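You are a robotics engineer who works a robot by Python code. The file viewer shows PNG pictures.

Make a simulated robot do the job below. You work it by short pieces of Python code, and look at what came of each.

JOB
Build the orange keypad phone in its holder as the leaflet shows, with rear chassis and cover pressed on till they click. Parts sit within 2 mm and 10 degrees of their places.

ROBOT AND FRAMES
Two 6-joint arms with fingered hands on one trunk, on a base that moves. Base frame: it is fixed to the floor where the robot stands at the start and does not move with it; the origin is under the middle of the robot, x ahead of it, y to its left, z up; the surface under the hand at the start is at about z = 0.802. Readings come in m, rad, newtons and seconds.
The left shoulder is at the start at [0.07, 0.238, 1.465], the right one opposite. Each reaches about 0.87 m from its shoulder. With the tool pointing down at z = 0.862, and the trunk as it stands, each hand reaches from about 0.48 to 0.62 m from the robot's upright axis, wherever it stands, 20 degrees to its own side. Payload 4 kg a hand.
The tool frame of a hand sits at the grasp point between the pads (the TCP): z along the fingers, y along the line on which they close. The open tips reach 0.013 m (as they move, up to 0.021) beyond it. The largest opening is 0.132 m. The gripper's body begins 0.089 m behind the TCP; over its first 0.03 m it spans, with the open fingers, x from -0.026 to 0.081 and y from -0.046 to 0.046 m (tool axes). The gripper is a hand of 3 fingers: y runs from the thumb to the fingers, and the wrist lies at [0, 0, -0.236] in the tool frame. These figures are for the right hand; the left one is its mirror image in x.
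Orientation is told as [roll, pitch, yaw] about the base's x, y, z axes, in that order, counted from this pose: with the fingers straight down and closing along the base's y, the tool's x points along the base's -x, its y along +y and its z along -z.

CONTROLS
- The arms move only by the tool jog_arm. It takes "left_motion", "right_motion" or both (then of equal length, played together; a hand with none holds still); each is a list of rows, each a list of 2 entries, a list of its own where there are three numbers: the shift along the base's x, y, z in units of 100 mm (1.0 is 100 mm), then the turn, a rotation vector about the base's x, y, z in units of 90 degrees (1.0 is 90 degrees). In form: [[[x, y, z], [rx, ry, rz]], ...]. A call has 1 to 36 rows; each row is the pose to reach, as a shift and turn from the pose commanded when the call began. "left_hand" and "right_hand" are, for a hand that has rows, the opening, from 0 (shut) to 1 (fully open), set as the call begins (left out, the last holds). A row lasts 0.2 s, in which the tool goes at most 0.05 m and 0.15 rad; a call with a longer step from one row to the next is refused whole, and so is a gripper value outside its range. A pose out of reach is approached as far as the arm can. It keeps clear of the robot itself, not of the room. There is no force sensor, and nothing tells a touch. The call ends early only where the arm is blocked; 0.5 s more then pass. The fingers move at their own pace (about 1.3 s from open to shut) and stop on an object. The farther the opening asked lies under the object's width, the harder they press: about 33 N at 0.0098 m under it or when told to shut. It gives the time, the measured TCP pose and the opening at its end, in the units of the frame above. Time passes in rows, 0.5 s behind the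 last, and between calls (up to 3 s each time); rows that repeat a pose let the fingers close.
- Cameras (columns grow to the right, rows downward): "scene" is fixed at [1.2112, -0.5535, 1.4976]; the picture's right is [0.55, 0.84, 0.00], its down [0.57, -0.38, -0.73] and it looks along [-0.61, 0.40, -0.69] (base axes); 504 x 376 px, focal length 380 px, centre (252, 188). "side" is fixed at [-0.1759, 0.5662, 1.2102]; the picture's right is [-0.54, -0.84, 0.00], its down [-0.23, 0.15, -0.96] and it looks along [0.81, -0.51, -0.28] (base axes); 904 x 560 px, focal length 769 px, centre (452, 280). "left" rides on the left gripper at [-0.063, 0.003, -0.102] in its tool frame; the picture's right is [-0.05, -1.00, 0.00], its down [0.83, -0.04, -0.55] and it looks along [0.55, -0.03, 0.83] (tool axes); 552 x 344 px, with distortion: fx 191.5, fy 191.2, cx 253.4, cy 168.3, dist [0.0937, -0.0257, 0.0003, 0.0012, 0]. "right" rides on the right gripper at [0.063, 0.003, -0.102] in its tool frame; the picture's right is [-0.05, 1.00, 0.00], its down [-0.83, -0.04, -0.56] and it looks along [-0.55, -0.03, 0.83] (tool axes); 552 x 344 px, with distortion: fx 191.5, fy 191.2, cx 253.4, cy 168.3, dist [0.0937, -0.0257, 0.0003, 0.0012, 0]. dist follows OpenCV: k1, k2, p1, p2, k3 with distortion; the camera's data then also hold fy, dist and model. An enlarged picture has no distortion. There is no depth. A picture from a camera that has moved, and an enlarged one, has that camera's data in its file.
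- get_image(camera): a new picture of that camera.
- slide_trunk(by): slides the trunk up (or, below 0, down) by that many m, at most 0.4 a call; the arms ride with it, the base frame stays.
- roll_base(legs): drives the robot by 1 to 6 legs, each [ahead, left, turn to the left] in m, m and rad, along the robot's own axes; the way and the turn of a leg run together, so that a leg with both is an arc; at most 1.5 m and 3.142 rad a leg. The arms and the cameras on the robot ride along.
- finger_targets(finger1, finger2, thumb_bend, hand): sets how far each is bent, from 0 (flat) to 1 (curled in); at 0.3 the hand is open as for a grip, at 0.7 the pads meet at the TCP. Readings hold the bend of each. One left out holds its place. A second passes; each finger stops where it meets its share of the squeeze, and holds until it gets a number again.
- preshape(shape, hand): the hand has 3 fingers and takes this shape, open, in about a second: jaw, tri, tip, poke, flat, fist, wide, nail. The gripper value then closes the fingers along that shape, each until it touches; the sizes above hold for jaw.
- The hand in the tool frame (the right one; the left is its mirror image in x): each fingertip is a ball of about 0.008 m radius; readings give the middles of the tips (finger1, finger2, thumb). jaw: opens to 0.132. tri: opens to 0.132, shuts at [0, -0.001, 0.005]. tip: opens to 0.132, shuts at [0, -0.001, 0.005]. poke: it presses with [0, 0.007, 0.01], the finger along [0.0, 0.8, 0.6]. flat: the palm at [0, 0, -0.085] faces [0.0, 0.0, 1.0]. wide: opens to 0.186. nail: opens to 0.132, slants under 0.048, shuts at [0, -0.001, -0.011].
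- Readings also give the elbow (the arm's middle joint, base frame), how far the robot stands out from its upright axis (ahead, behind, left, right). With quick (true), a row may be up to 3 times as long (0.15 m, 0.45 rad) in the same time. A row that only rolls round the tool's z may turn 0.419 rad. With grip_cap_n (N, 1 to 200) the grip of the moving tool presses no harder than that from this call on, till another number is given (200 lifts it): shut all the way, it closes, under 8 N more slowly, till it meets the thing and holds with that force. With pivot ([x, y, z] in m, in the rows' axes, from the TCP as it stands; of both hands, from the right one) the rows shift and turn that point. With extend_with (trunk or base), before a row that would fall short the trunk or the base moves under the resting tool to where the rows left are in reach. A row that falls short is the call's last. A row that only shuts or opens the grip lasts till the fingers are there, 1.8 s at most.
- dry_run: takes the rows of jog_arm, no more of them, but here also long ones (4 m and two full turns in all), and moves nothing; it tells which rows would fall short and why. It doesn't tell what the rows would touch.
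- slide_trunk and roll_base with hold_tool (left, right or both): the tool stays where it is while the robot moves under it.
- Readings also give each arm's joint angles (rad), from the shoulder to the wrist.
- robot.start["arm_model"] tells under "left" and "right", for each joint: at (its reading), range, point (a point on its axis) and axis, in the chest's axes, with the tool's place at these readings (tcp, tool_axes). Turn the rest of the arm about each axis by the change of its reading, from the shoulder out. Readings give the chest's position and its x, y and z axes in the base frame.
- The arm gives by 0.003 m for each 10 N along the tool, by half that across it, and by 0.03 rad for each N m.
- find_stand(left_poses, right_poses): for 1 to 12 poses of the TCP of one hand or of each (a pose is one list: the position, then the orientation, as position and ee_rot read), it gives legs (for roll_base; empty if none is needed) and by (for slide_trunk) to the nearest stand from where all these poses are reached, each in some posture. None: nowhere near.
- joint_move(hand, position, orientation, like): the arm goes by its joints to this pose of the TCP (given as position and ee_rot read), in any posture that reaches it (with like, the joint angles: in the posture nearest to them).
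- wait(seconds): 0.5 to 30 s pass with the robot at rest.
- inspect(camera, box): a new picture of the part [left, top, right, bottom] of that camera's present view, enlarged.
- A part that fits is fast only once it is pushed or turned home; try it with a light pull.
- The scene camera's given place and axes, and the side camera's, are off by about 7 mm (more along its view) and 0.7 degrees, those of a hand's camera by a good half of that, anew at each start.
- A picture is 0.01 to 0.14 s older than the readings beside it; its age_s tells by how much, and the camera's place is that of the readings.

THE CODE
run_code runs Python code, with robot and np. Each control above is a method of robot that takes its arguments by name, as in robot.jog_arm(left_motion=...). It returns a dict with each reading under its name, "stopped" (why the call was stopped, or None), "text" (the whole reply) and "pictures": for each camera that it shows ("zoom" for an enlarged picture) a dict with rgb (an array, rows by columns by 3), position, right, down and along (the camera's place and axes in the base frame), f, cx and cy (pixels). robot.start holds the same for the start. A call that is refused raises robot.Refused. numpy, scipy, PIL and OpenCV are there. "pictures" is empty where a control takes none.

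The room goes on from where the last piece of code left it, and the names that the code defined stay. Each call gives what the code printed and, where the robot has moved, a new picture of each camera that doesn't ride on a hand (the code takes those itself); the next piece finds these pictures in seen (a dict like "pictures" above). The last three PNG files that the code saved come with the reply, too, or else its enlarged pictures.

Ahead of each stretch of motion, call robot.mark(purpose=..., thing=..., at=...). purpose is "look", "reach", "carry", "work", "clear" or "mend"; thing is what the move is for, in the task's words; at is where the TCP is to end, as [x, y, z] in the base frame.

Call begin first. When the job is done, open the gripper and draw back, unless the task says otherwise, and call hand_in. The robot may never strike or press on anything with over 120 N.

Request:
begin()

```text
The code runs in /workdir/runs/start0.
time: 0.0
left_position: [0.5497, 0.2094, 1.0572]
left_ee_rot: [0.0, 0.002, 0.0]
left_width: 0.1321
left_shape: jaw
left_bend: [0.3, 0.3, 0.3]
left_fingertips: [[-0.0123, 0.0736, 0.0041], [0.012, 0.0744, 0.0045], [-0.0004, -0.0758, 0.0041]]
left_joint angles: [0.483, -0.073, 0.0, 1.504, -0.07, -1.986, 1.576]
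left_elbow: [0.2428, 0.2136, 1.1959]
right_position: [0.4825, -0.1868, 1.0285]
right_ee_rot: [0.0, 0.0, 0.001]
right_width: 0.1321
right_shape: jaw
right_bend: [0.3, 0.3, 0.3]
right_fingertips: [[0.0115, 0.0735, 0.0044], [-0.012, 0.0743, 0.0057], [-0.0001, -0.0756, 0.0037]]
right_joint angles: [0.255, -0.169, 0.0, 1.731, -0.178, -1.983, -1.6]
right_elbow: [0.1792, -0.1837, 1.1674]
trunk travel left (down, up): [-0.91, 0.03]
robot x, y, heading: [-0.0013, 0.0029, -0.004]
stands out: [0.636, 0.235, 0.297, 0.301]
chest position: [0.0047, -0.0001, 1.465]
chest axes: [[1.0, 0.0, -0.0027], [0.0, 1.0, -0.0001], [0.0027, 0.0001, 1.0]]
at 0 s; pictures: scene, side
```

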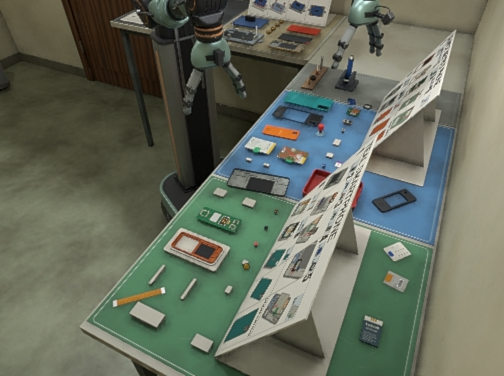

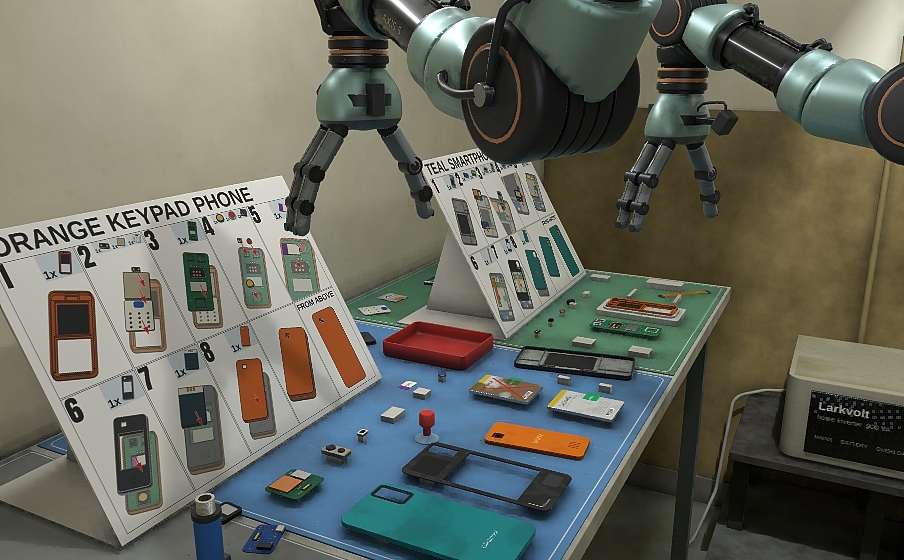

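```python
from PIL import Image
import cv2
print(robot.start.keys())
def save(p,name,s=1):
    im=Image.fromarray(p['rgb'].astype('uint8'))
    if s!=1: im=im.resize((im.width*s,im.height*s),Image.LANCZOS)
    im.save(name)
r=robot.inspect(camera='side',box=[0,170,400,560]); print(r['text']); save(r['pictures']['zoom'],'a.png')
for c in ['left','right']:
    r=robot.get_image(camera=c); print(r['text']); save(r['pictures'][c],c+'.png',2)
print({k:v for k,v in r['pictures']['right'].items() if k!='rgb'})
```

```text
dict_keys(['stopped', 'text', 'time', 'left_position', 'left_ee_rot', 'left_width', 'left_shape', 'left_bend', 'left_fingertips', 'left_joint angles', 'left_elbow', 'right_position', 'right_ee_rot', 'right_width', 'right_shape', 'right_bend', 'right_fingertips', 'right_joint angles', 'right_elbow', 'trunk travel left (down, up)', 'robot x, y, heading', 'stands out', 'chest position', 'chest axes', 'pictures', 'arm_model'])
1.44 times; it has an f, cx and cy of its own
taken
taken
{'position': array([ 0.4218, -0.184 ,  1.1294]), 'right': array([ 5.230e-02,  9.986e-01, -9.000e-04]), 'down': array([ 0.8311, -0.0431,  0.5544]), 'along': array([ 0.5536, -0.0297, -0.8323]), 'f': 191.5, 'cx': 253.4, 'cy': 168.3, 'fy': 191.2, 'dist': array([ 0.0937, -0.0257,  0.0003,  0.0012,  0.    ]), 'model': 'radial', 'age_s': 0.122}
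at 0 s; pictures: a.png, left.png, right.png
```

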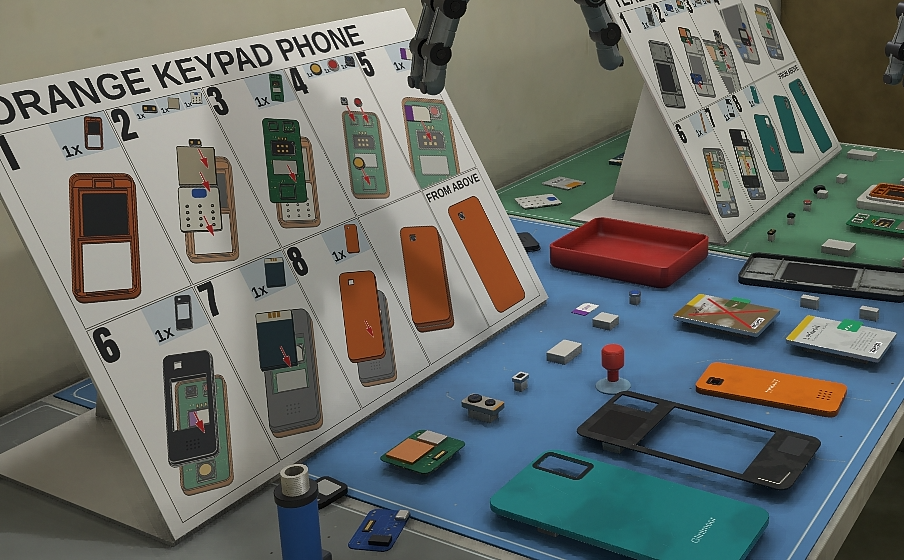

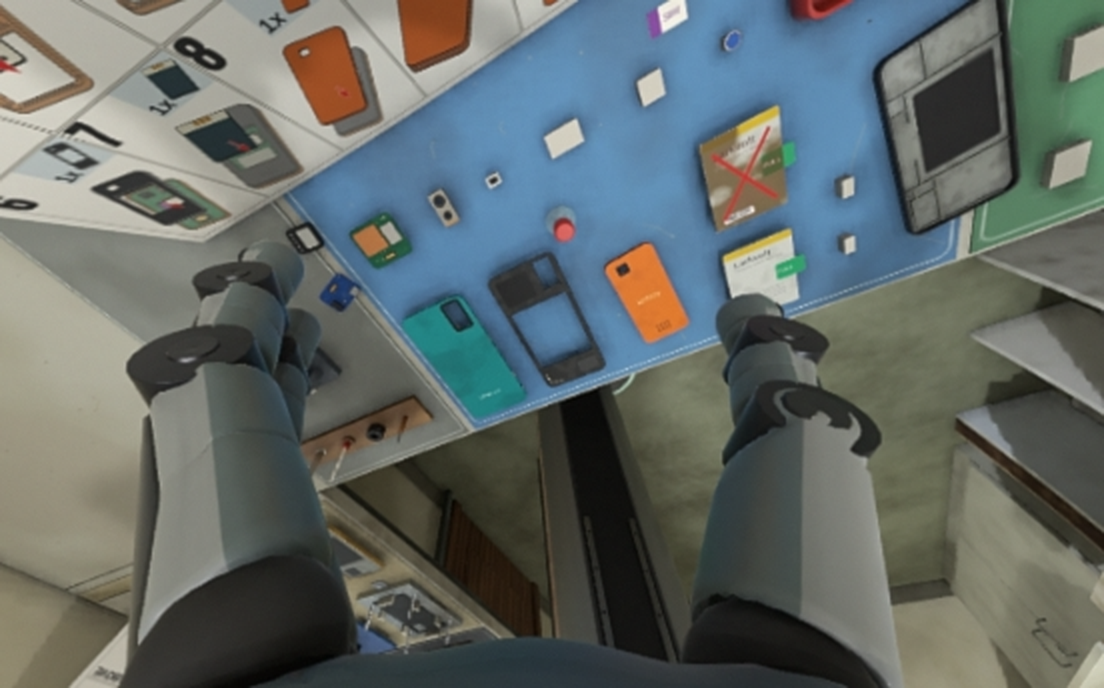

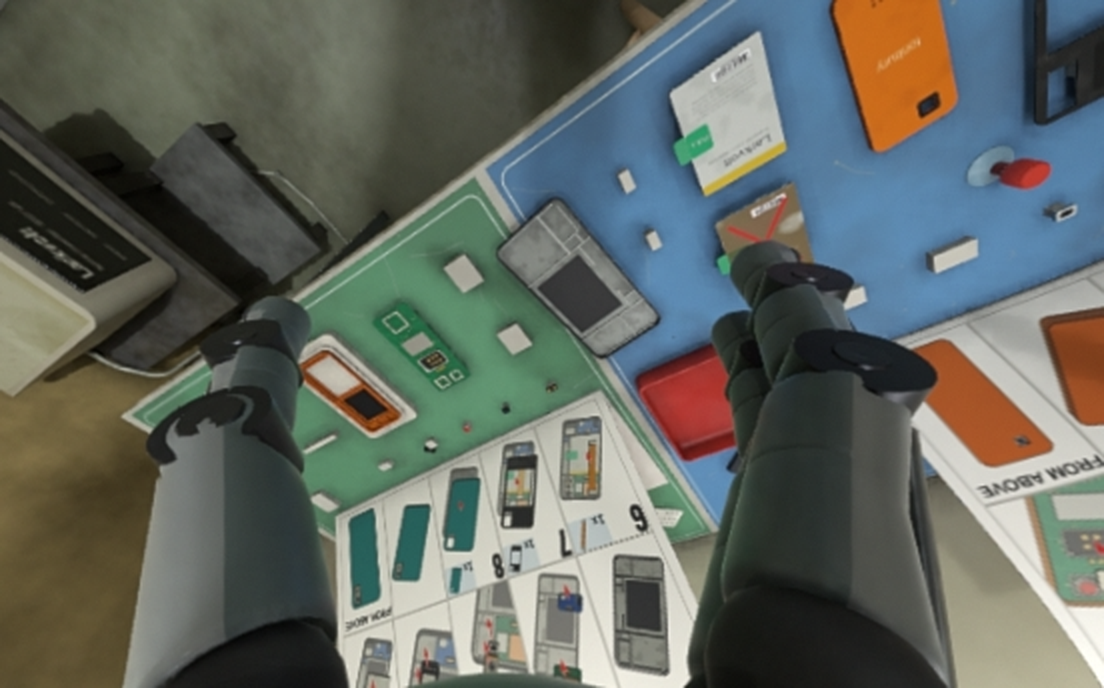

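```python
def insp(cam,box,name):
    r=robot.inspect(camera=cam,box=box); print(name,r['text']); save(r['pictures']['zoom'],name); return r['pictures']['zoom']
z=insp('side',[30,225,200,390],'a.png')
z=insp('side',[160,195,330,340],'b.png')
z=insp('side',[70,340,260,530],'c.png')
```

```text
a.png 3.39 times; it has an f, cx and cy of its own
b.png 3.86 times; it has an f, cx and cy of its own
c.png 2.95 times; it has an f, cx and cy of its own
at 0 s; pictures: a.png, b.png, c.png
```

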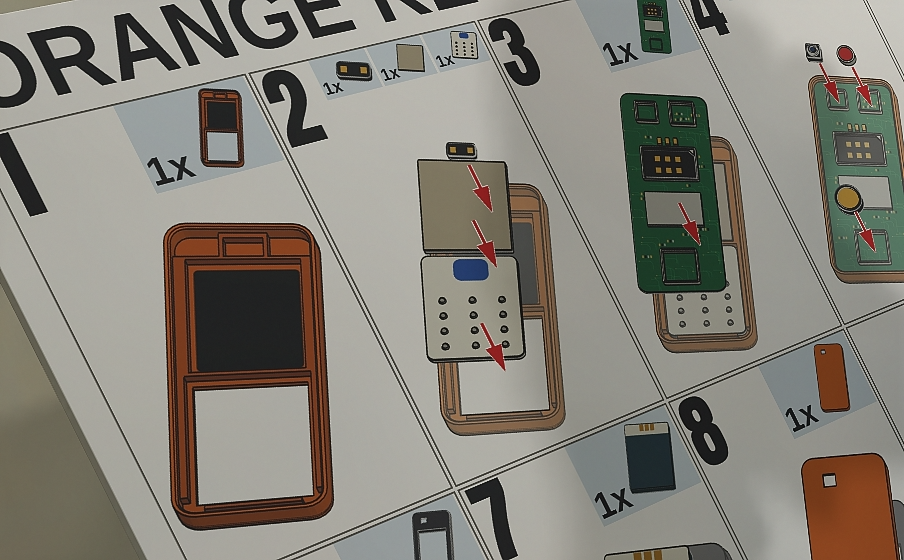

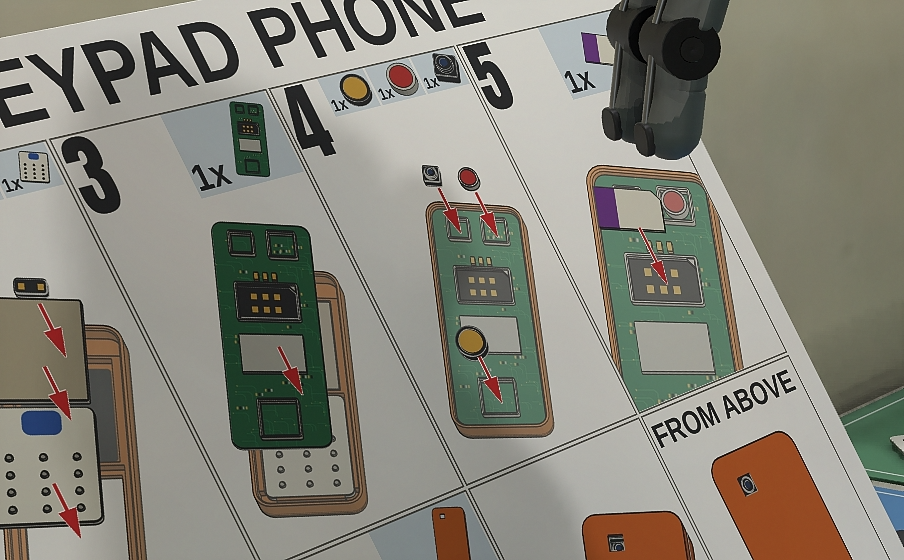

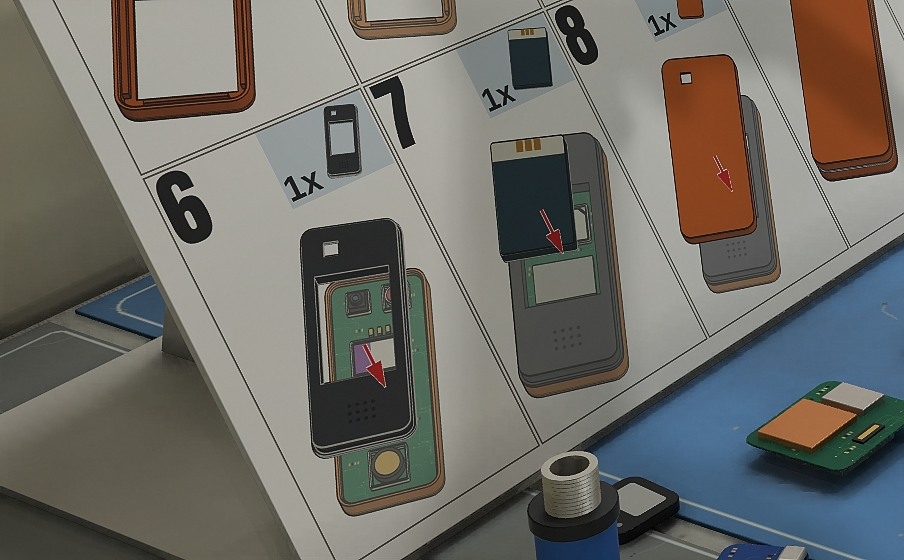

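```python
z=insp('scene',[90,170,290,370],'a.png')
z=insp('scene',[330,170,460,360],'b.png')
z=insp('scene',[215,60,385,210],'c.png')
```

```text
a.png 1.88 times; it has an f, cx and cy of its own
b.png 1.98 times; it has an f, cx and cy of its own
c.png 2.51 times; it has an f, cx and cy of its own
at 0 s; pictures: a.png, b.png, c.png
```

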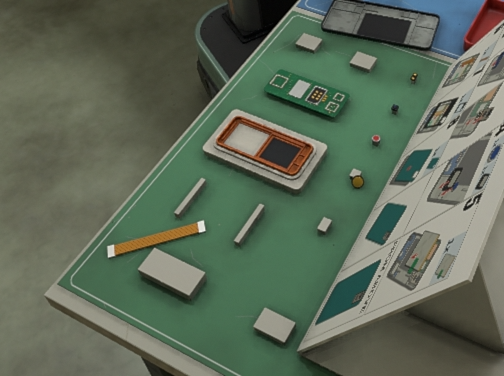

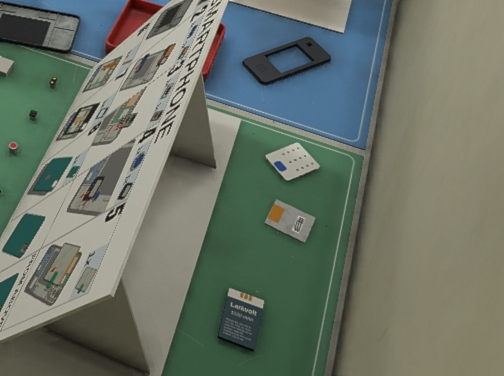

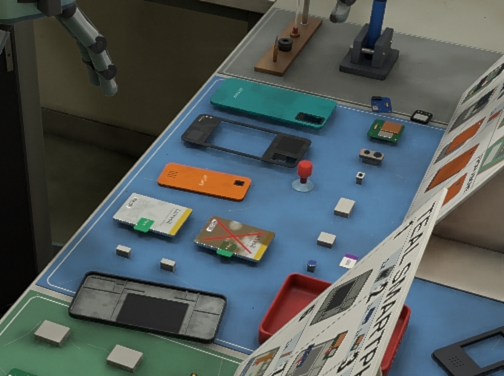

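```python
z=insp('side',[520,255,730,385],'a.png')
z=insp('side',[330,255,530,385],'b.png')
z=insp('scene',[90,0,350,110],'c.png')
```

```text
a.png 4.30 times; it has an f, cx and cy of its own
b.png 4.31 times; it has an f, cx and cy of its own
c.png 1.94 times; it has an f, cx and cy of its own
at 0 s; pictures: a.png, b.png, c.png
```

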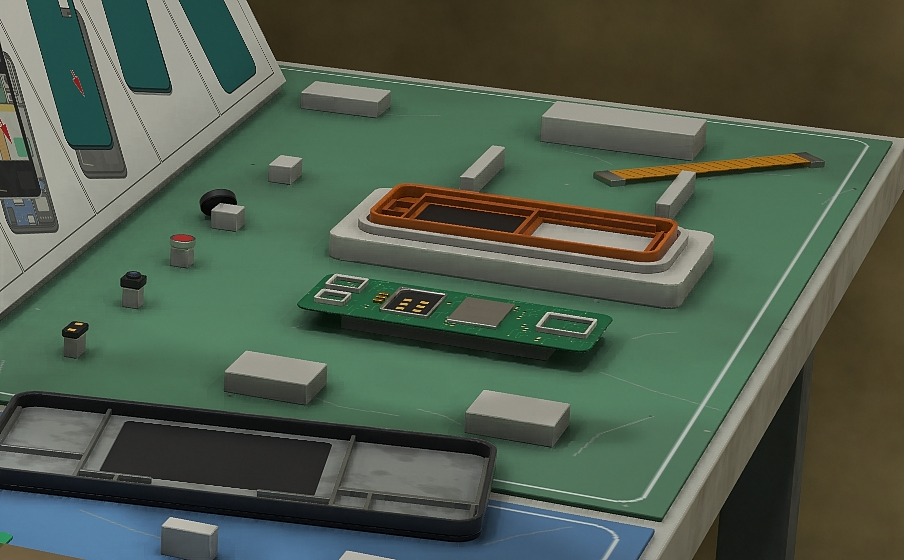

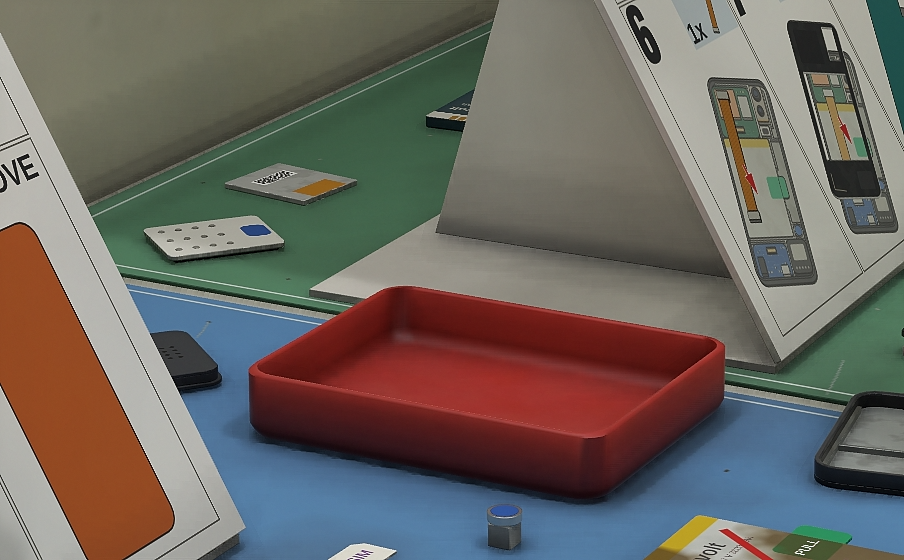

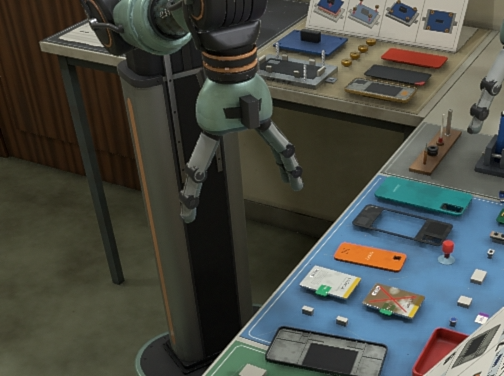

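```python
import pickle
def ray(p,u,v):
    if 'dist' in p and p.get('dist') is not None and np.any(np.array(p['dist'])!=0):
        K=np.array([[p['f'],0,p['cx']],[0,p.get('fy',p['f']),p['cy']],[0,0,1.]])
        x,y=cv2.undistortPointsIter(np.array([[[u,v]]],float),K,np.array(p['dist'],float),None,None,(3,100,1e-10))[0,0]
    else:
        x=(u-p['cx'])/p['f']; y=(v-p['cy'])/p.get('fy',p['f'])
    d=x*np.array(p['right'])+y*np.array(p['down'])+np.array(p['along'])
    return np.array(p['position'],float),d/np.linalg.norm(d)
def onz(p,u,v,z):
    o,d=ray(p,u,v); return o+d*(z-o[2])/d[2]
def proj(p,X):
    X=np.atleast_2d(X)-p['position']
    c=np.stack([X@p['right'],X@p['down'],X@p['along']],1)
    x=c[:,0]/c[:,2]; y=c[:,1]/c[:,2]
    if p.get('dist') is not None:
        k1,k2,p1,p2,k3=p['dist']; r2=x*x+y*y; k=1+k1*r2+k2*r2**2+k3*r2**3
        x,y=x*k+2*p1*x*y+p2*(r2+2*x*x), y*k+p1*(r2+2*y*y)+2*p2*x*y
    return np.stack([x*p['f']+p['cx'],y*p.get('fy',p['f'])+p['cy']],1)
def tri(obs):
    A=np.zeros((3,3));b=np.zeros(3);rs=[]
    for p,u,v in obs:
        o,d=ray(p,u,v);M=np.eye(3)-np.outer(d,d);A+=M;b+=M@o;rs.append((o,M))
    X=np.linalg.solve(A,b)
    return X,[float(np.linalg.norm(M@(X-o))) for o,M in rs]
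np.set_printoptions(precision=4,suppress=True,linewidth=160)
S0=robot.start['pictures']
for c in S0: print(c,{k:v for k,v in S0[c].items() if k!='rgb'})
z1=insp('side',[525,280,625,342],'a.png')
z2=insp('scene',[215,220,285,300],'b.png')
z3=insp('side',[345,280,445,342],'c.png')
print({k:v for k,v in z1.items() if k!='rgb'})
print(robot.start['arm_model'])
```

```text
scene {'position': array([ 1.2112, -0.5535,  1.4976]), 'right': array([0.5476, 0.8368, 0.    ]), 'down': array([ 0.5741, -0.3757, -0.7276]), 'along': array([-0.6088,  0.3984, -0.686 ]), 'f': 379.6, 'cx': 252.0, 'cy': 188.0, 'age_s': 0.119}
right {'position': array([ 0.4218, -0.184 ,  1.1294]), 'right': array([ 0.0523,  0.9986, -0.0009]), 'down': array([ 0.8311, -0.0431,  0.5544]), 'along': array([ 0.5536, -0.0297, -0.8323]), 'f': 191.5, 'cx': 253.4, 'cy': 168.3, 'fy': 191.2, 'dist': array([ 0.0937, -0.0257,  0.0003,  0.0012,  0.    ]), 'model': 'radial', 'age_s': 0.122}
left {'position': array([0.6136, 0.2133, 1.1598]), 'right': array([ 0.0515, -0.9986,  0.0013]), 'down': array([-0.8294, -0.042 ,  0.557 ]), 'along': array([-0.5562, -0.0298, -0.8305]), 'f': 191.5, 'cx': 253.4, 'cy': 168.3, 'fy': 191.2, 'dist': array([ 0.0937, -0.0257,  0.0003,  0.0012,  0.    ]), 'model': 'radial', 'age_s': 0.137}
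side {'position': array([-0.1759,  0.5662,  1.2102]), 'right': array([-0.5357, -0.8444,  0.    ]), 'down': array([-0.2341,  0.1485, -0.9608]), 'along': array([ 0.8113, -0.5147, -0.2773]), 'f': 769.3, 'cx': 452.0, 'cy': 280.0, 'age_s': 0.127}
a.png 9.03 times; it has an f, cx and cy of its own
b.png 4.70 times; it has an f, cx and cy of its own
c.png 9.03 times; it has an f, cx and cy of its own
{'position': array([-0.1759,  0.5662,  1.2102]), 'right': array([-0.5357, -0.8444,  0.    ]), 'down': array([-0.2341,  0.1485, -0.9608]), 'along': array([ 0.8113, -0.5147, -0.2773]), 'f': 6948.5, 'cx': -659.0, 'cy': 0.0, 'age_s': 0.127}
{'left': {'at': [0.48293, -0.07261, 0.0, 1.5043, -0.07016, -1.98584, 1.57638], 'range': [[-1.15192, 2.96706], [-0.40143, 2.56563], [0.0, 0.0], [0.03491, 2.51327], [-2.86234, 2.86234], [-2.00713, 2.00713], [-3.00197, 3.00197]], 'point': [[0.0661, 0.1677, 0.0006], [0.0661, 0.2375, 0.0006], [0.1109, 0.2305, -0.0842], [0.2418, 0.2142, -0.2681], [0.3461, 0.2116, -0.2543], [0.5421, 0.2105, -0.167], [0.5423, 0.2105, -0.222]], 'axis': [[0.0, -1.0, -0.0001], [0.8844, -0.0001, 0.4667], [0.0, 0.0, 0.0], [-0.0339, -0.9974, 0.0641], [-0.9134, 0.0049, -0.4071], [-0.0053, -1.0, 0.0], [-0.0043, 0.0001, 1.0]], 'slides': [False, False, False, False, False, False, False], 'tcp': [0.5431, 0.2105, -0.4033], 'tool_axes': [[-1.0, -0.0002, -0.0043], [-0.0002, 1.0, -0.0001], [0.0043, -0.0001, -1.0]]}, 'right': {'at': [0.25499, -0.16877, 0.0, 1.73084, -0.1782, -1.98182, -1.59977], 'range': [[-1.15192, 2.96706], [-0.40143, 2.56563], [0.0, 0.0], [0.03491, 2.51327], [-2.86234, 2.86234], [-2.00713, 2.00713], [-3.00197, 3.00197]], 'point': [[0.0661, -0.168, 0.0006], [0.0661, -0.2378, 0.0006], [0.0903, -0.2217, -0.0911], [0.1756, -0.184, -0.2973], [0.2799, -0.1817, -0.2836], [0.4761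, -0.1875, -0.197], [0.4764, -0.1875, -0.252]], 'axis': [[0.0, -1.0, -0.0001], [-0.967, 0.0, -0.2548], [0.0, 0.0, 0.0], [0.0428, -0.9858, -0.1625], [0.9146, -0.0268, 0.4034], [-0.0291, -0.9996, -0.0003], [0.0042, 0.0002, -1.0]], 'slides': [False, False, False, False, False, False, False], 'tcp': [0.4771, -0.1874, -0.4334], 'tool_axes': [[-1.0, 0.0001, -0.0042], [0.0001, 1.0, 0.0002], [0.0042, 0.0002, -1.0]]}}
at 0 s; pictures: a.png, b.png, c.png
```

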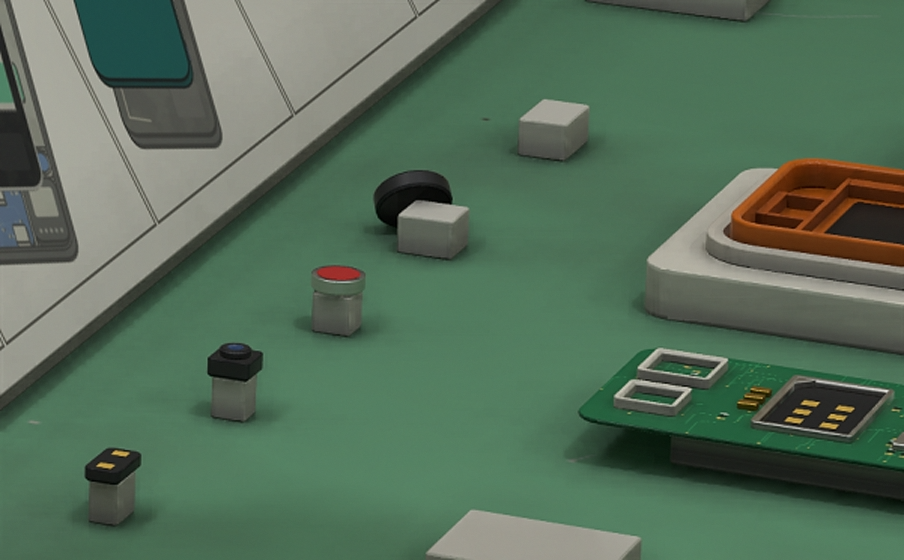

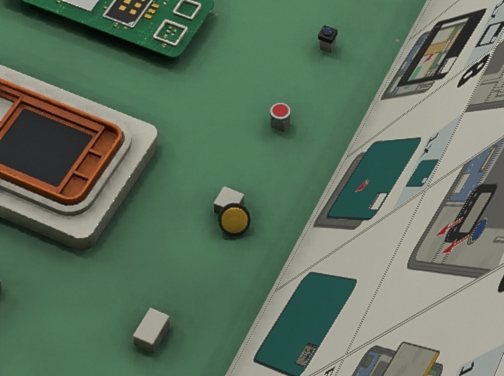

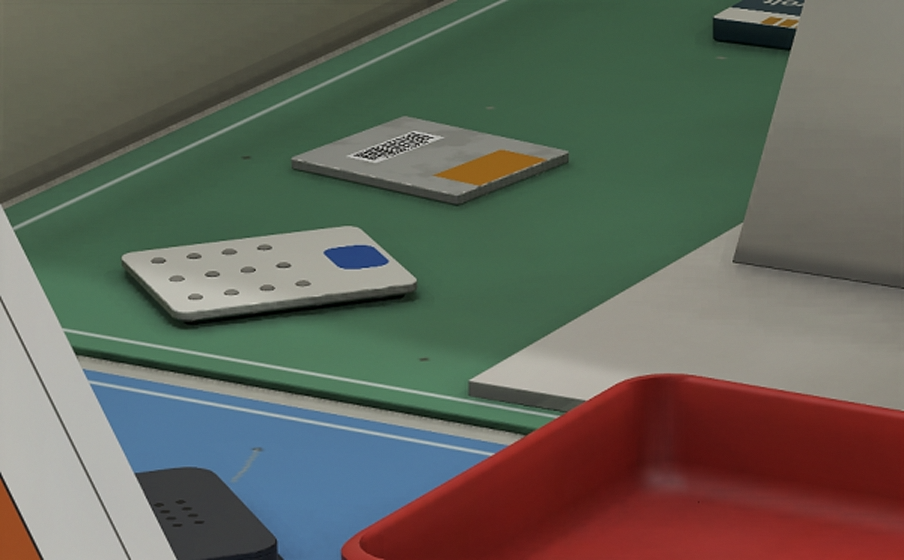

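```python
sc,sd=S0['scene'],S0['side']
pts={'holder':(195,248,.815),'board':(220,220,.815),'ear':(254,211,.812),'cam':(246,226,.812),'keypad':(397,251,.805),'display':(395,281,.805),'battery':(371,330,.807),'chassis':(394,201,.807),'cover':(281,132,.81),'sim':(339,164,.804),
'tbl corner near':(81,327,.802),'tbl edge at blue/green':(213,174,.802),'tbl edge blue/grey':(285,90,.802),'tbl far green/blue':(436,247,.802),'tbl far':(414,375,.802),'tbl far blue':(458,127,.802),
'teal leaf bottom R':(216,356,.802),'teal leaf bottom L':(295,204,.802),'teal base far L':(371,230,.802),'teal base far R':(340,375,.802),'orange base far R':(425,187,.802),'orange base far L':(441,110,.802)}
for k,(u,v,z) in pts.items(): print(k,onz(sc,u,v,z))
for k,o in {'speaker':[(z1,412,195),(z2,234,219)],'red':[(z1,338,273),(z2,280,110)],'cam':[(z1,236,349),(z2,328,31)]}.items(): print(k,tri(o))
# leaflet top corners
print('teal top L',tri([(sc,374,144),(sd,423,160)]))
print('orange top R',tri([(sc,441,93),(sd,282,177)]))
print('teal topR on plane..',[onz(sc,307,318,z) for z in (1.0,1.02,1.04)])
print('orange topL',[onz(sc,456,31,z) for z in (1.0,1.02,1.04)])
for k,(u,v) in {'orange bot R':(382,380),'orange bot L':(121,547),'teal bot L':(508,340),'teal bot R':(586,275)}.items(): print(k,onz(sd,u,v,.802))
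save(sc,'a.png',2)
```

```text
holder [ 0.6997 -0.3717  0.815 ]
board [ 0.6572 -0.283   0.815 ]
ear [ 0.6749 -0.1966  0.812 ]
cam [ 0.7053 -0.2395  0.812 ]
keypad [0.9499 0.0094 0.805 ]
display [ 1.0013 -0.0554  0.805 ]
battery [ 1.0509 -0.1786  0.807 ]
chassis [0.8379 0.1251 0.807 ]
cover [0.4369 0.0617 0.81  ]
sim [0.6481 0.1119 0.804 ]
tbl corner near [ 0.7399 -0.6383  0.802 ]
tbl edge at blue/green [ 0.487  -0.2092  0.802 ]
tbl edge blue/grey [0.2206 0.2398 0.802 ]
tbl far green/blue [0.99   0.0956 0.802 ]
tbl far [ 1.1497 -0.1736  0.802 ]
tbl far blue [0.7175 0.5623 0.802 ]
teal leaf bottom R [ 0.9306 -0.4481  0.802 ]
teal leaf bottom L [ 0.704  -0.0902  0.802 ]
teal base far L [0.8721 0.0084 0.802 ]
teal base far R [ 1.0786 -0.2822  0.802 ]
orange base far R [0.8444 0.2404 0.802 ]
orange base far L [0.6224 0.6033 0.802 ]
speaker (array([ 0.7963, -0.2968,  0.8005]), [0.00038959040357176725, 0.00038959040357149495])
red (array([ 0.7573, -0.2451,  0.8047]), [0.00043524339349064136, 0.0004352433934906923])
cam (array([ 0.7295, -0.1975,  0.8067]), [0.0001900856446896383, 0.0001900856446896605])
teal top L (array([ 0.8473, -0.0325,  1.0589]), [0.0020874721835049347, 0.0020874721835048983])
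orange top R (array([0.8007, 0.2169, 1.064 ]), [0.006138193545542833, 0.006138193545542773])
teal topR on plane.. [array([ 1.0341, -0.3455,  1.    ]), array([ 1.0412, -0.3538,  1.02  ]), array([ 1.0483, -0.3622,  1.04  ])]
orange topL [array([0.4979, 0.7432, 1.    ]), array([0.5266, 0.6911, 1.02  ]), array([0.5553, 0.639 , 1.04  ])]
orange bot R [0.6661 0.1414 0.802 ]
orange bot L [0.4661 0.4995 0.802 ]
teal bot L [ 0.698  -0.0881  0.802 ]
teal bot R [ 0.9077 -0.4319  0.802 ]
at 0 s; pictures: a.png
```

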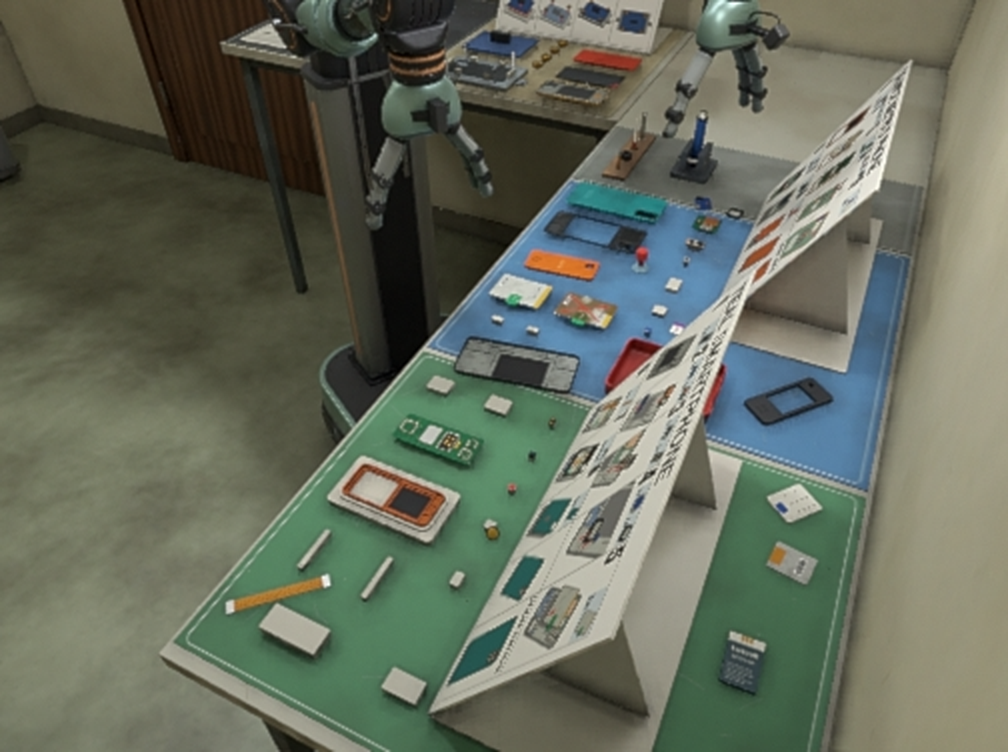

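```python
zb=insp('scene',[100,0,280,250],'a.png')
zl=insp('left',[150,150,552,344],'b.png')
zr=insp('right',[0,0,300,260],'c.png')
```

```text
a.png 1.50 times; it has an f, cx and cy of its own
b.png 1.44 times; it has an f, cx and cy of its own
c.png 1.39 times; it has an f, cx and cy of its own
at 0 s; pictures: a.png, b.png, c.png
```

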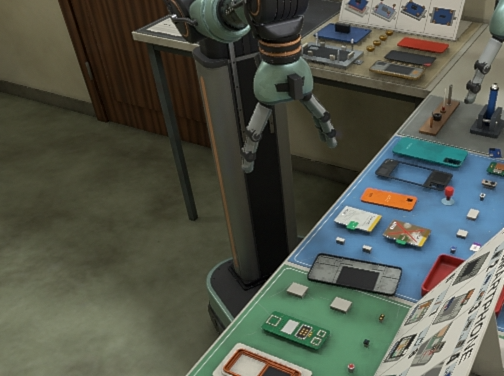

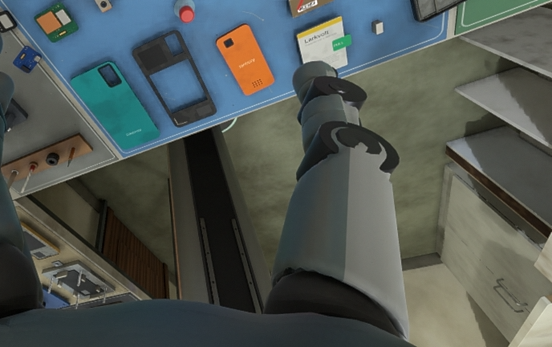

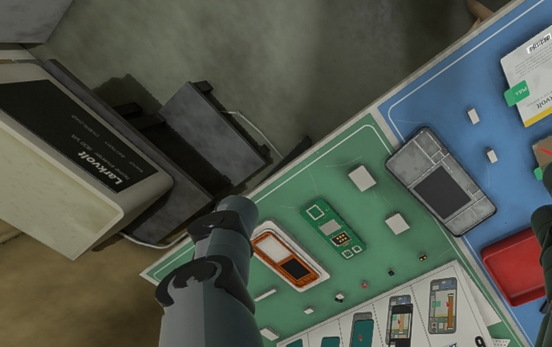

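```python
zs=insp('side',[560,260,904,560],'a.png')
TH=np.radians(30.6); U=np.array([np.cos(TH),np.sin(TH),0]); V=np.array([-np.sin(TH),np.cos(TH),0]); Z=np.array([0,0,1.])
def uv(X): X=np.array(X); return np.array([X@U,X@V,X[2]])
def xy(u,v,z=0): return u*U+v*V+z*Z
for k,(u,v,z) in pts.items(): print(k,uv(onz(sc,u,v,z)))
print('side cam',uv(sd['position']),'scene cam',uv(sc['position']))
print('wall base', uv(onz(sd,640,498,0)),uv(onz(sd,720,506,0)),'leg',uv(onz(sd,683,540,0)))
save(S0['right'],'b.png',2)
```

```text
a.png 1.87 times; it has an f, cx and cy of its own
holder [ 0.413  -0.6761  0.815 ]
board [ 0.4216 -0.5781  0.815 ]
ear [ 0.4808 -0.5128  0.812 ]
cam [ 0.4851 -0.5651  0.812 ]
keypad [ 0.8224 -0.4754  0.805 ]
display [ 0.8337 -0.5574  0.805 ]
battery [ 0.8137 -0.6887  0.807 ]
chassis [ 0.7849 -0.3188  0.807 ]
cover [ 0.4074 -0.1693  0.81  ]
sim [ 0.6148 -0.2336  0.804 ]
tbl corner near [ 0.312  -0.9261  0.802 ]
tbl edge at blue/green [ 0.3127 -0.428   0.802 ]
tbl edge blue/grey [0.312  0.0941 0.802 ]
tbl far green/blue [ 0.9008 -0.4217  0.802 ]
tbl far [ 0.9013 -0.7347  0.802 ]
tbl far blue [0.9039 0.1188 0.802 ]
teal leaf bottom R [ 0.5729 -0.8594  0.802 ]
teal leaf bottom L [ 0.5601 -0.436   0.802 ]
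teal base far L [ 0.755  -0.4367  0.802 ]
teal base far R [ 0.7848 -0.792   0.802 ]
orange base far R [ 0.8492 -0.2229  0.802 ]
orange base far L [0.8429 0.2025 0.802 ]
side cam [0.1368 0.5769 1.2102] scene cam [ 0.7608 -1.093   1.4976]
wall base [ 0.5396 -1.3984  0.    ] [ 0.3292 -1.4597  0.    ] leg [ 0.3906 -1.2502  0.    ]
at 0 s; pictures: a.png, b.png
```

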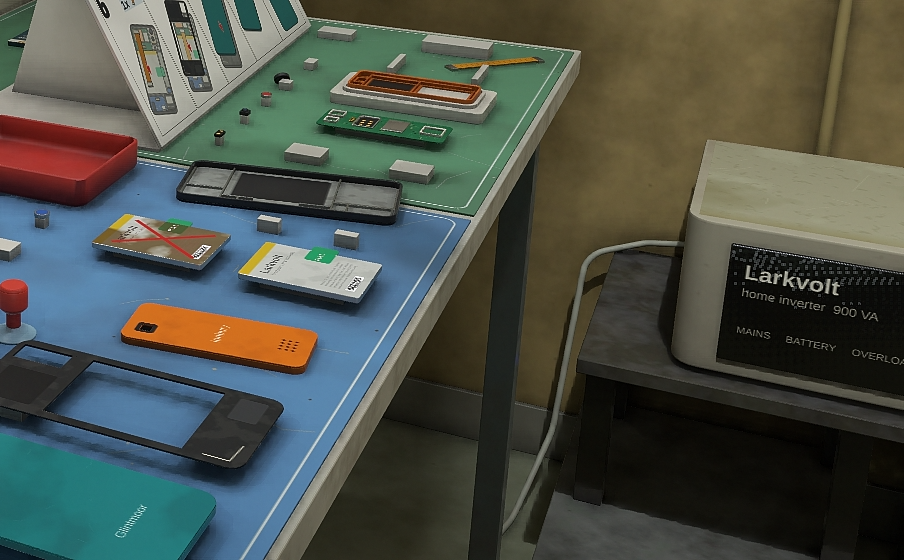

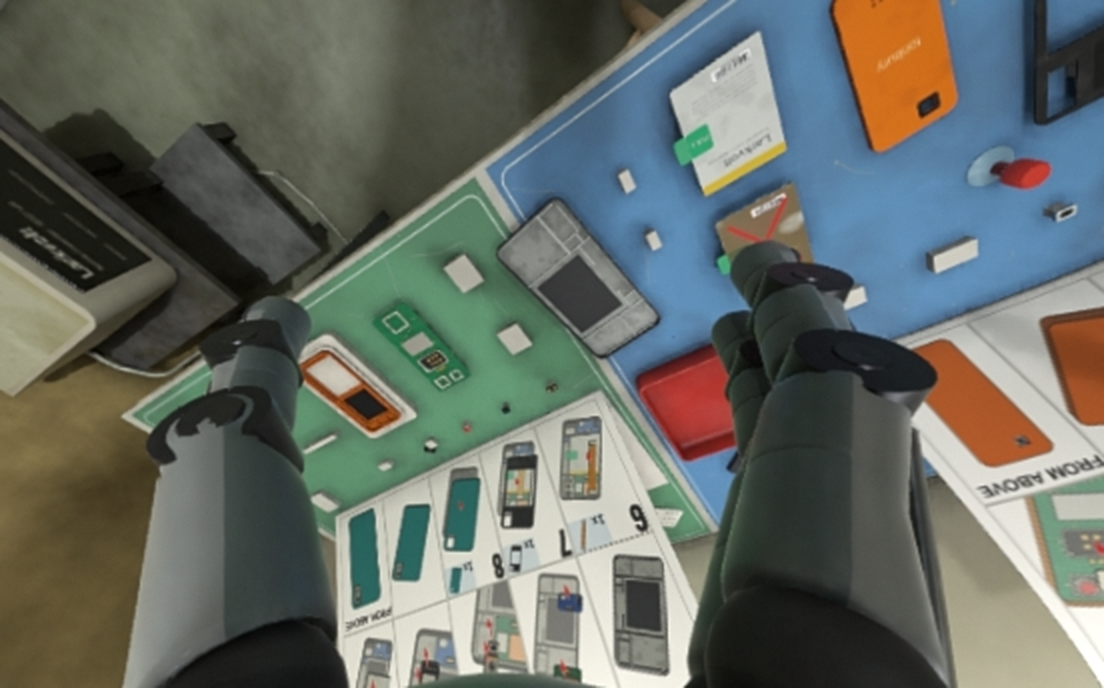

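```python
rc=S0['right']; lc=S0['left']
for k,o in {'shelf front':[(zs,578,362),(rc,120,150)],'shelf back':[(zs,608,254),(rc,55,185)],'inv top front':[(zs,690,212),(rc,47,160)],'inv bot front':[(zs,676,360),(rc,87,141)]}.items():
    X,e=tri(o); print(k,uv(X),e)
zt1=insp('scene',[340,110,410,180],'a.png')
zt2=insp('scene',[270,280,360,370],'b.png')
zt3=insp('scene',[150,110,240,230],'c.png')
```

```text
shelf front [ 0.2897 -1.1047  0.3471] [0.0017583567050889184, 0.0017583567050888625]
shelf back [ 0.2747 -1.5398  0.3221] [0.029580521075111055, 0.02958052107511078]
inv top front [ 0.1856 -1.1361  0.5523] [0.0019853952668691718, 0.0019853952668692117]
inv bot front [ 0.1862 -1.198   0.3296] [0.0031268880040690923, 0.0031268880040692133]
a.png 5.37 times; it has an f, cx and cy of its own
b.png 4.18 times; it has an f, cx and cy of its own
c.png 3.13 times; it has an f, cx and cy of its own
at 0 s; pictures: a.png, b.png, c.png
```

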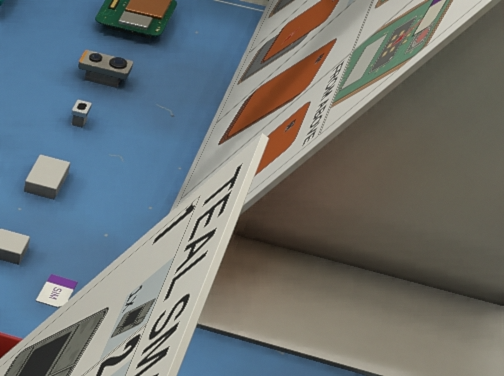

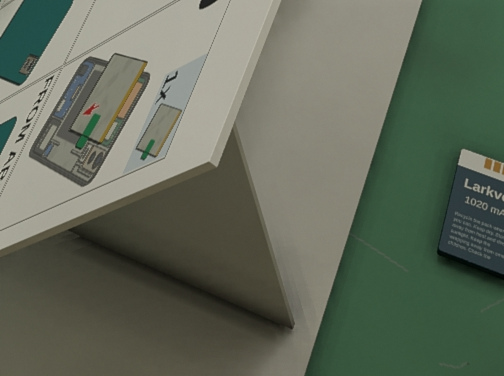

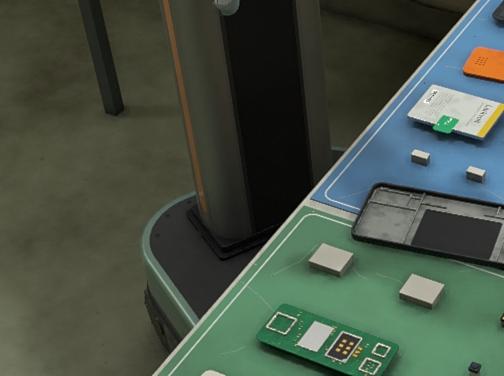

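```python
def ony(p,u,v,y):
    o,d=ray(p,u,v); return o+d*(y-o[1])/d[1]
print('strip centre',ony(zt3,264,100,0),ony(zt3,255,10,0),ony(zt3,276,195,0))
for z in (0.2,0.25,0.3): print(z,'flange',onz(zt3,222,257,z),onz(zt3,188,215,z),'base',onz(zt3,143,240,z),onz(zt3,185,330,z),onz(zt3,165,205,z))
for (u,v) in [(222,10),(292,10),(320,10),(205,10),(165,10),(160,10)]:
    o,d=ray(zt3,u,v); n=np.array([-d[1],d[0]]);n/=np.linalg.norm(n); print((u,v),'offset of ray from axis',n@o[:2],n)
print('teal topL',uv(tri([(zt1,263,135),(sd,423,160)])[0]))
print('teal topR',[uv(onz(zt2,215,163,z)) for z in (1.05,1.06)])
print('fin',uv(onz(zt2,293,329,0.806)),uv(onz(zt2,304,375,0.804)),uv(onz(zt2,421,0,0.804)))
from scipy.spatial.transform import Rotation as Rot
AM=robot.start['arm_model']
def fk(hand,q,full=False):
    m=AM[hand]; R=np.eye(3); t=np.zeros(3); P=[]
    for i in range(7):
        p=np.array(m['point'][i]); a=np.array(m['axis'][i]); P.append(R@p+t)
        if np.linalg.norm(a)<.5: continue
        Ri=Rot.from_rotvec(a/np.linalg.norm(a)*(q[i]-m['at'][i])).as_matrix()
        t=t+R@(p-Ri@p); R=R@Ri
    T=R@np.array(m['tcp'])+t; Rt=R@np.array(m['tool_axes']).T
    return (T,Rt,P) if full else (T,Rt)
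R0=np.diag([-1.,1,-1])
def rpy2R(rpy): return Rot.from_euler('xyz',rpy).as_matrix()@R0
def R2rpy(R): return Rot.from_matrix(R@R0.T).as_euler('xyz')
from scipy.optimize import least_squares
IDX=[0,1,3,4,5,6]
def ik(hand,T,R,q0):
    rg=np.array(AM[hand]['range'])[IDX]
    def f(x):
        q=np.zeros(7);q[IDX]=x;t,r=fk(hand,q)
        return np.r_[t-T,0.2*Rot.from_matrix(r@R.T).as_rotvec()]
    x0=np.clip(np.array(q0)[IDX],rg[:,0]+1e-3,rg[:,1]-1e-3)
    s=least_squares(f,x0,bounds=(rg[:,0],rg[:,1]),xtol=1e-6,ftol=1e-6,max_nfev=60)
    q=np.zeros(7);q[IDX]=s.x
    return q,np.linalg.norm(s.fun)
print(fk('left',robot.start['left_joint angles'])); print(fk('left',np.zeros(7),True))
```

```text
strip centre [-0.0678  0.      0.4853] [-0.0623  0.      0.6368] [-0.065   0.      0.3085]
0.2 flange [-0.0958 -0.0902  0.2   ] [-0.2159 -0.0931  0.2   ] base [-0.2004 -0.1785  0.2   ] [ 0.0152 -0.2045  0.2   ] [-0.2593 -0.1144  0.2   ]
0.25 flange [-0.0455 -0.1081  0.25  ] [-0.1609 -0.1108  0.25  ] base [-0.146 -0.193  0.25 ] [ 0.0613 -0.218   0.25  ] [-0.2026 -0.1313  0.25  ]
0.3 flange [ 0.0049 -0.1259  0.3   ] [-0.1059 -0.1286  0.3   ] base [-0.0916 -0.2074  0.3   ] [ 0.1074 -0.2314  0.3   ] [-0.146  -0.1482  0.3   ]
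(222, 10) offset of ray from axis 0.06618484459798019 [-0.3699 -0.9291]
(292, 10) offset of ray from axis -0.022066281540161044 [-0.4307 -0.9025]
(320, 10) offset of ray from axis -0.05785357897321349 [-0.4548 -0.8906]
(205, 10) offset of ray from axis 0.08726435911814336 [-0.3551 -0.9348]
(165, 10) offset of ray from axis 0.13617827277432842 [-0.3205 -0.9473]
(160, 10) offset of ray from axis 0.14221873891226733 [-0.3161 -0.9487]
teal topL [ 0.708  -0.4408  1.0638]
teal topR [array([ 0.7184, -0.8526,  1.05  ]), array([ 0.7194, -0.8579,  1.06  ])]
fin [ 0.752  -0.7786  0.806 ] [ 0.7622 -0.794   0.804 ] [ 0.7581 -0.5911  0.804 ]
(array([ 0.543 ,  0.2102, -0.4033]), array([[-1.    ,  0.0004,  0.0039],
       [ 0.0004,  1.    , -0.0006],
       [-0.0039, -0.0006, -1.    ]]))
(array([ 0.0684,  0.2375, -0.8717]), array([[ 0.0002,  1.    ,  0.0027],
       [ 1.    , -0.0002,  0.    ],
       [ 0.    ,  0.0027, -1.    ]]), [array([0.0661, 0.1677, 0.0006]), array([0.0661, 0.2375, 0.0006]), array([ 0.0664,  0.2375, -0.0956]), array([ 0.0969,  0.2375, -0.3198]), array([ 0.0673,  0.2375, -0.4208]), array([ 0.0678,  0.2375, -0.6353]), array([ 0.0679,  0.2375, -0.6903])])
at 0 s; pictures: none, as the robot has not moved
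```

```python
h_sc=insp('scene',[155,218,239,281],'a.png')
h_sd=insp('side',[590,280,700,348],'b.png')
h_r=insp('right',[140,145,240,225],'c.png')
```

```text
a.png 5.97 times; it has an f, cx and cy of its own
b.png 8.22 times; it has an f, cx and cy of its own
c.png 4.35 times; it has an f, cx and cy of its own
at 0 s; pictures: a.png, b.png, c.png
```

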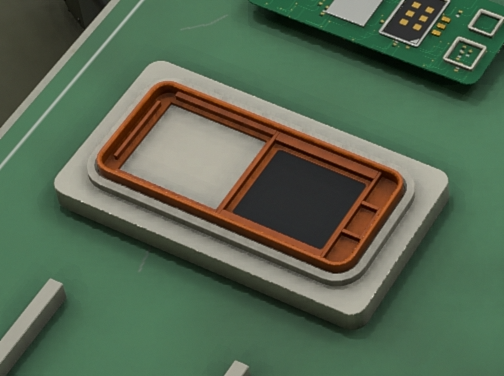

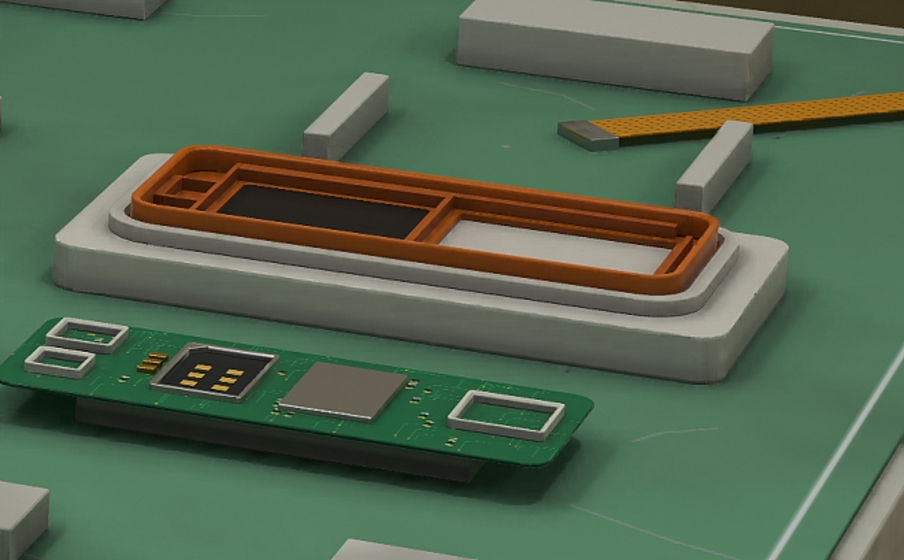

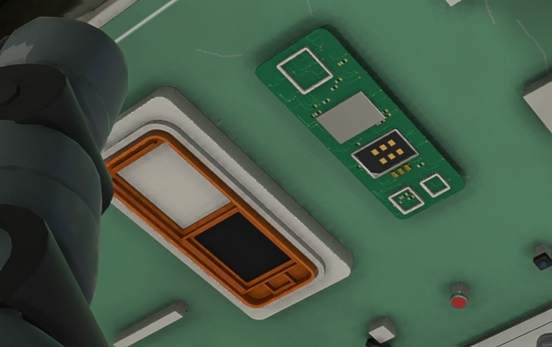

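```python
f1=insp('scene',[355,235,439,298],'a.png')
f2=insp('scene',[330,298,414,361],'b.png')
f3=insp('scene',[352,170,436,233],'c.png')
```

```text
a.png 5.97 times; it has an f, cx and cy of its own
b.png 5.97 times; it has an f, cx and cy of its own
c.png 5.97 times; it has an f, cx and cy of its own
at 0 s; pictures: a.png, b.png, c.png
```

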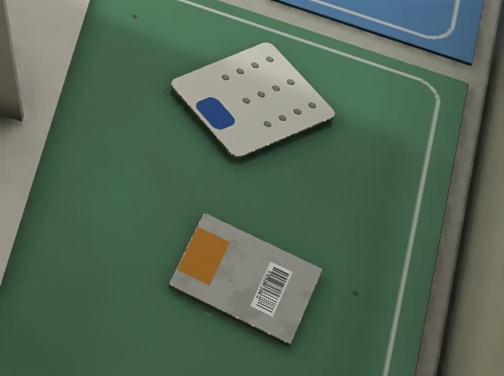

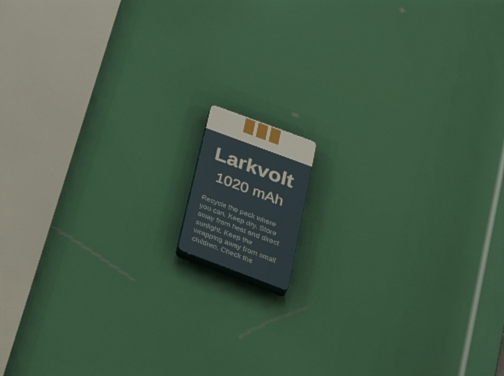

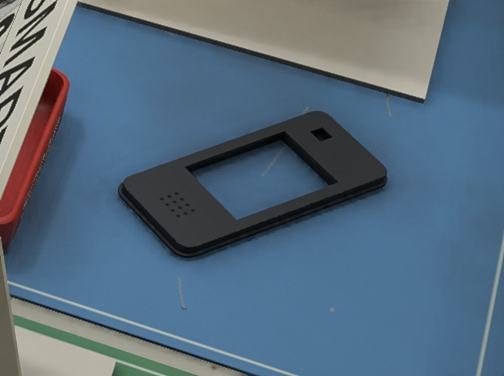

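```python
def quad(p,px,z,name=''):
    P=np.array([uv(onz(p,u,v,z)) for u,v in px]); 
    L=[np.linalg.norm(P[(i+1)%len(P)]-P[i])*1000 for i in range(len(P))]
    A=[np.degrees(np.arctan2(*(P[(i+1)%len(P)]-P[i])[[1,0]])) for i in range(len(P))]
    print(name,'centre',P.mean(0),'sides',np.round(L,1),'dirs',np.round(A,1)); return P
quad(f1,[(204,213),(322,268),(291,341),(169,284)],.805,'display')
quad(f1,[(168,83),(270,40),(338,115),(236,159)],.806,'keypad')
quad(f2,[(210,104),(318,140),(286,291),(176,250)],.808,'battery')
quad(f3,[(117,182),(318,107),(392,173),(184,254)],.81,'chassis')
quad(h_sc,[(163,75),(410,178),(345,278),(88,165)],.82,'housing')
quad(h_sc,[(279,149),(367,185),(323,251),(233,212)],.815,'window')
quad(h_sc,[(175,104),(266,142),(217,207),(121,169)],.815,'key hole')
l1=insp('side',[105,235,185,325],'a.png')
l2=insp('side',[90,225,160,270],'b.png')
l3=insp('side',[165,240,245,335],'c.png')
```

```text
display centre [ 0.8357 -0.5569  0.805 ] sides [42.6 35.1 42.9 35.8] dirs [ -6.6 -97.5 174.3  82. ]
keypad centre [ 0.8229 -0.4776  0.806 ] sides [49.2 38.9 48.1 38.6] dirs [  51.1  -40.5 -129.3  141.2]
battery centre [ 0.8143 -0.6901  0.808 ] sides [34.5 54.1 33.7 53.3] dirs [   5.   -88.1 -176.3   92.8]
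chassis centre [ 0.7847 -0.3174  0.81  ] sides [110.1  45.7 111.7  45.7] dirs [  51.3  -38.4 -128.7  139.6]
housing centre [ 0.4169 -0.6747  0.82  ] sides [110.9  49.5 112.5  49.3] dirs [ -0.7 -88.8 179.3  89.4]
window centre [ 0.4382 -0.6739  0.815 ] sides [38.6 33.2 39.  32.8] dirs [ -0.  -88.8 179.5  90.5]
key hole centre [ 0.3914 -0.6739  0.815 ] sides [41.6 34.2 42.2 35.5] dirs [  -0.5  -90.1 -178.6   88.9]
a.png 6.22 times; it has an f, cx and cy of its own
b.png 12.44 times; it has an f, cx and cy of its own
c.png 5.89 times; it has an f, cx and cy of its own
at 0 s; pictures: a.png, b.png, c.png
```

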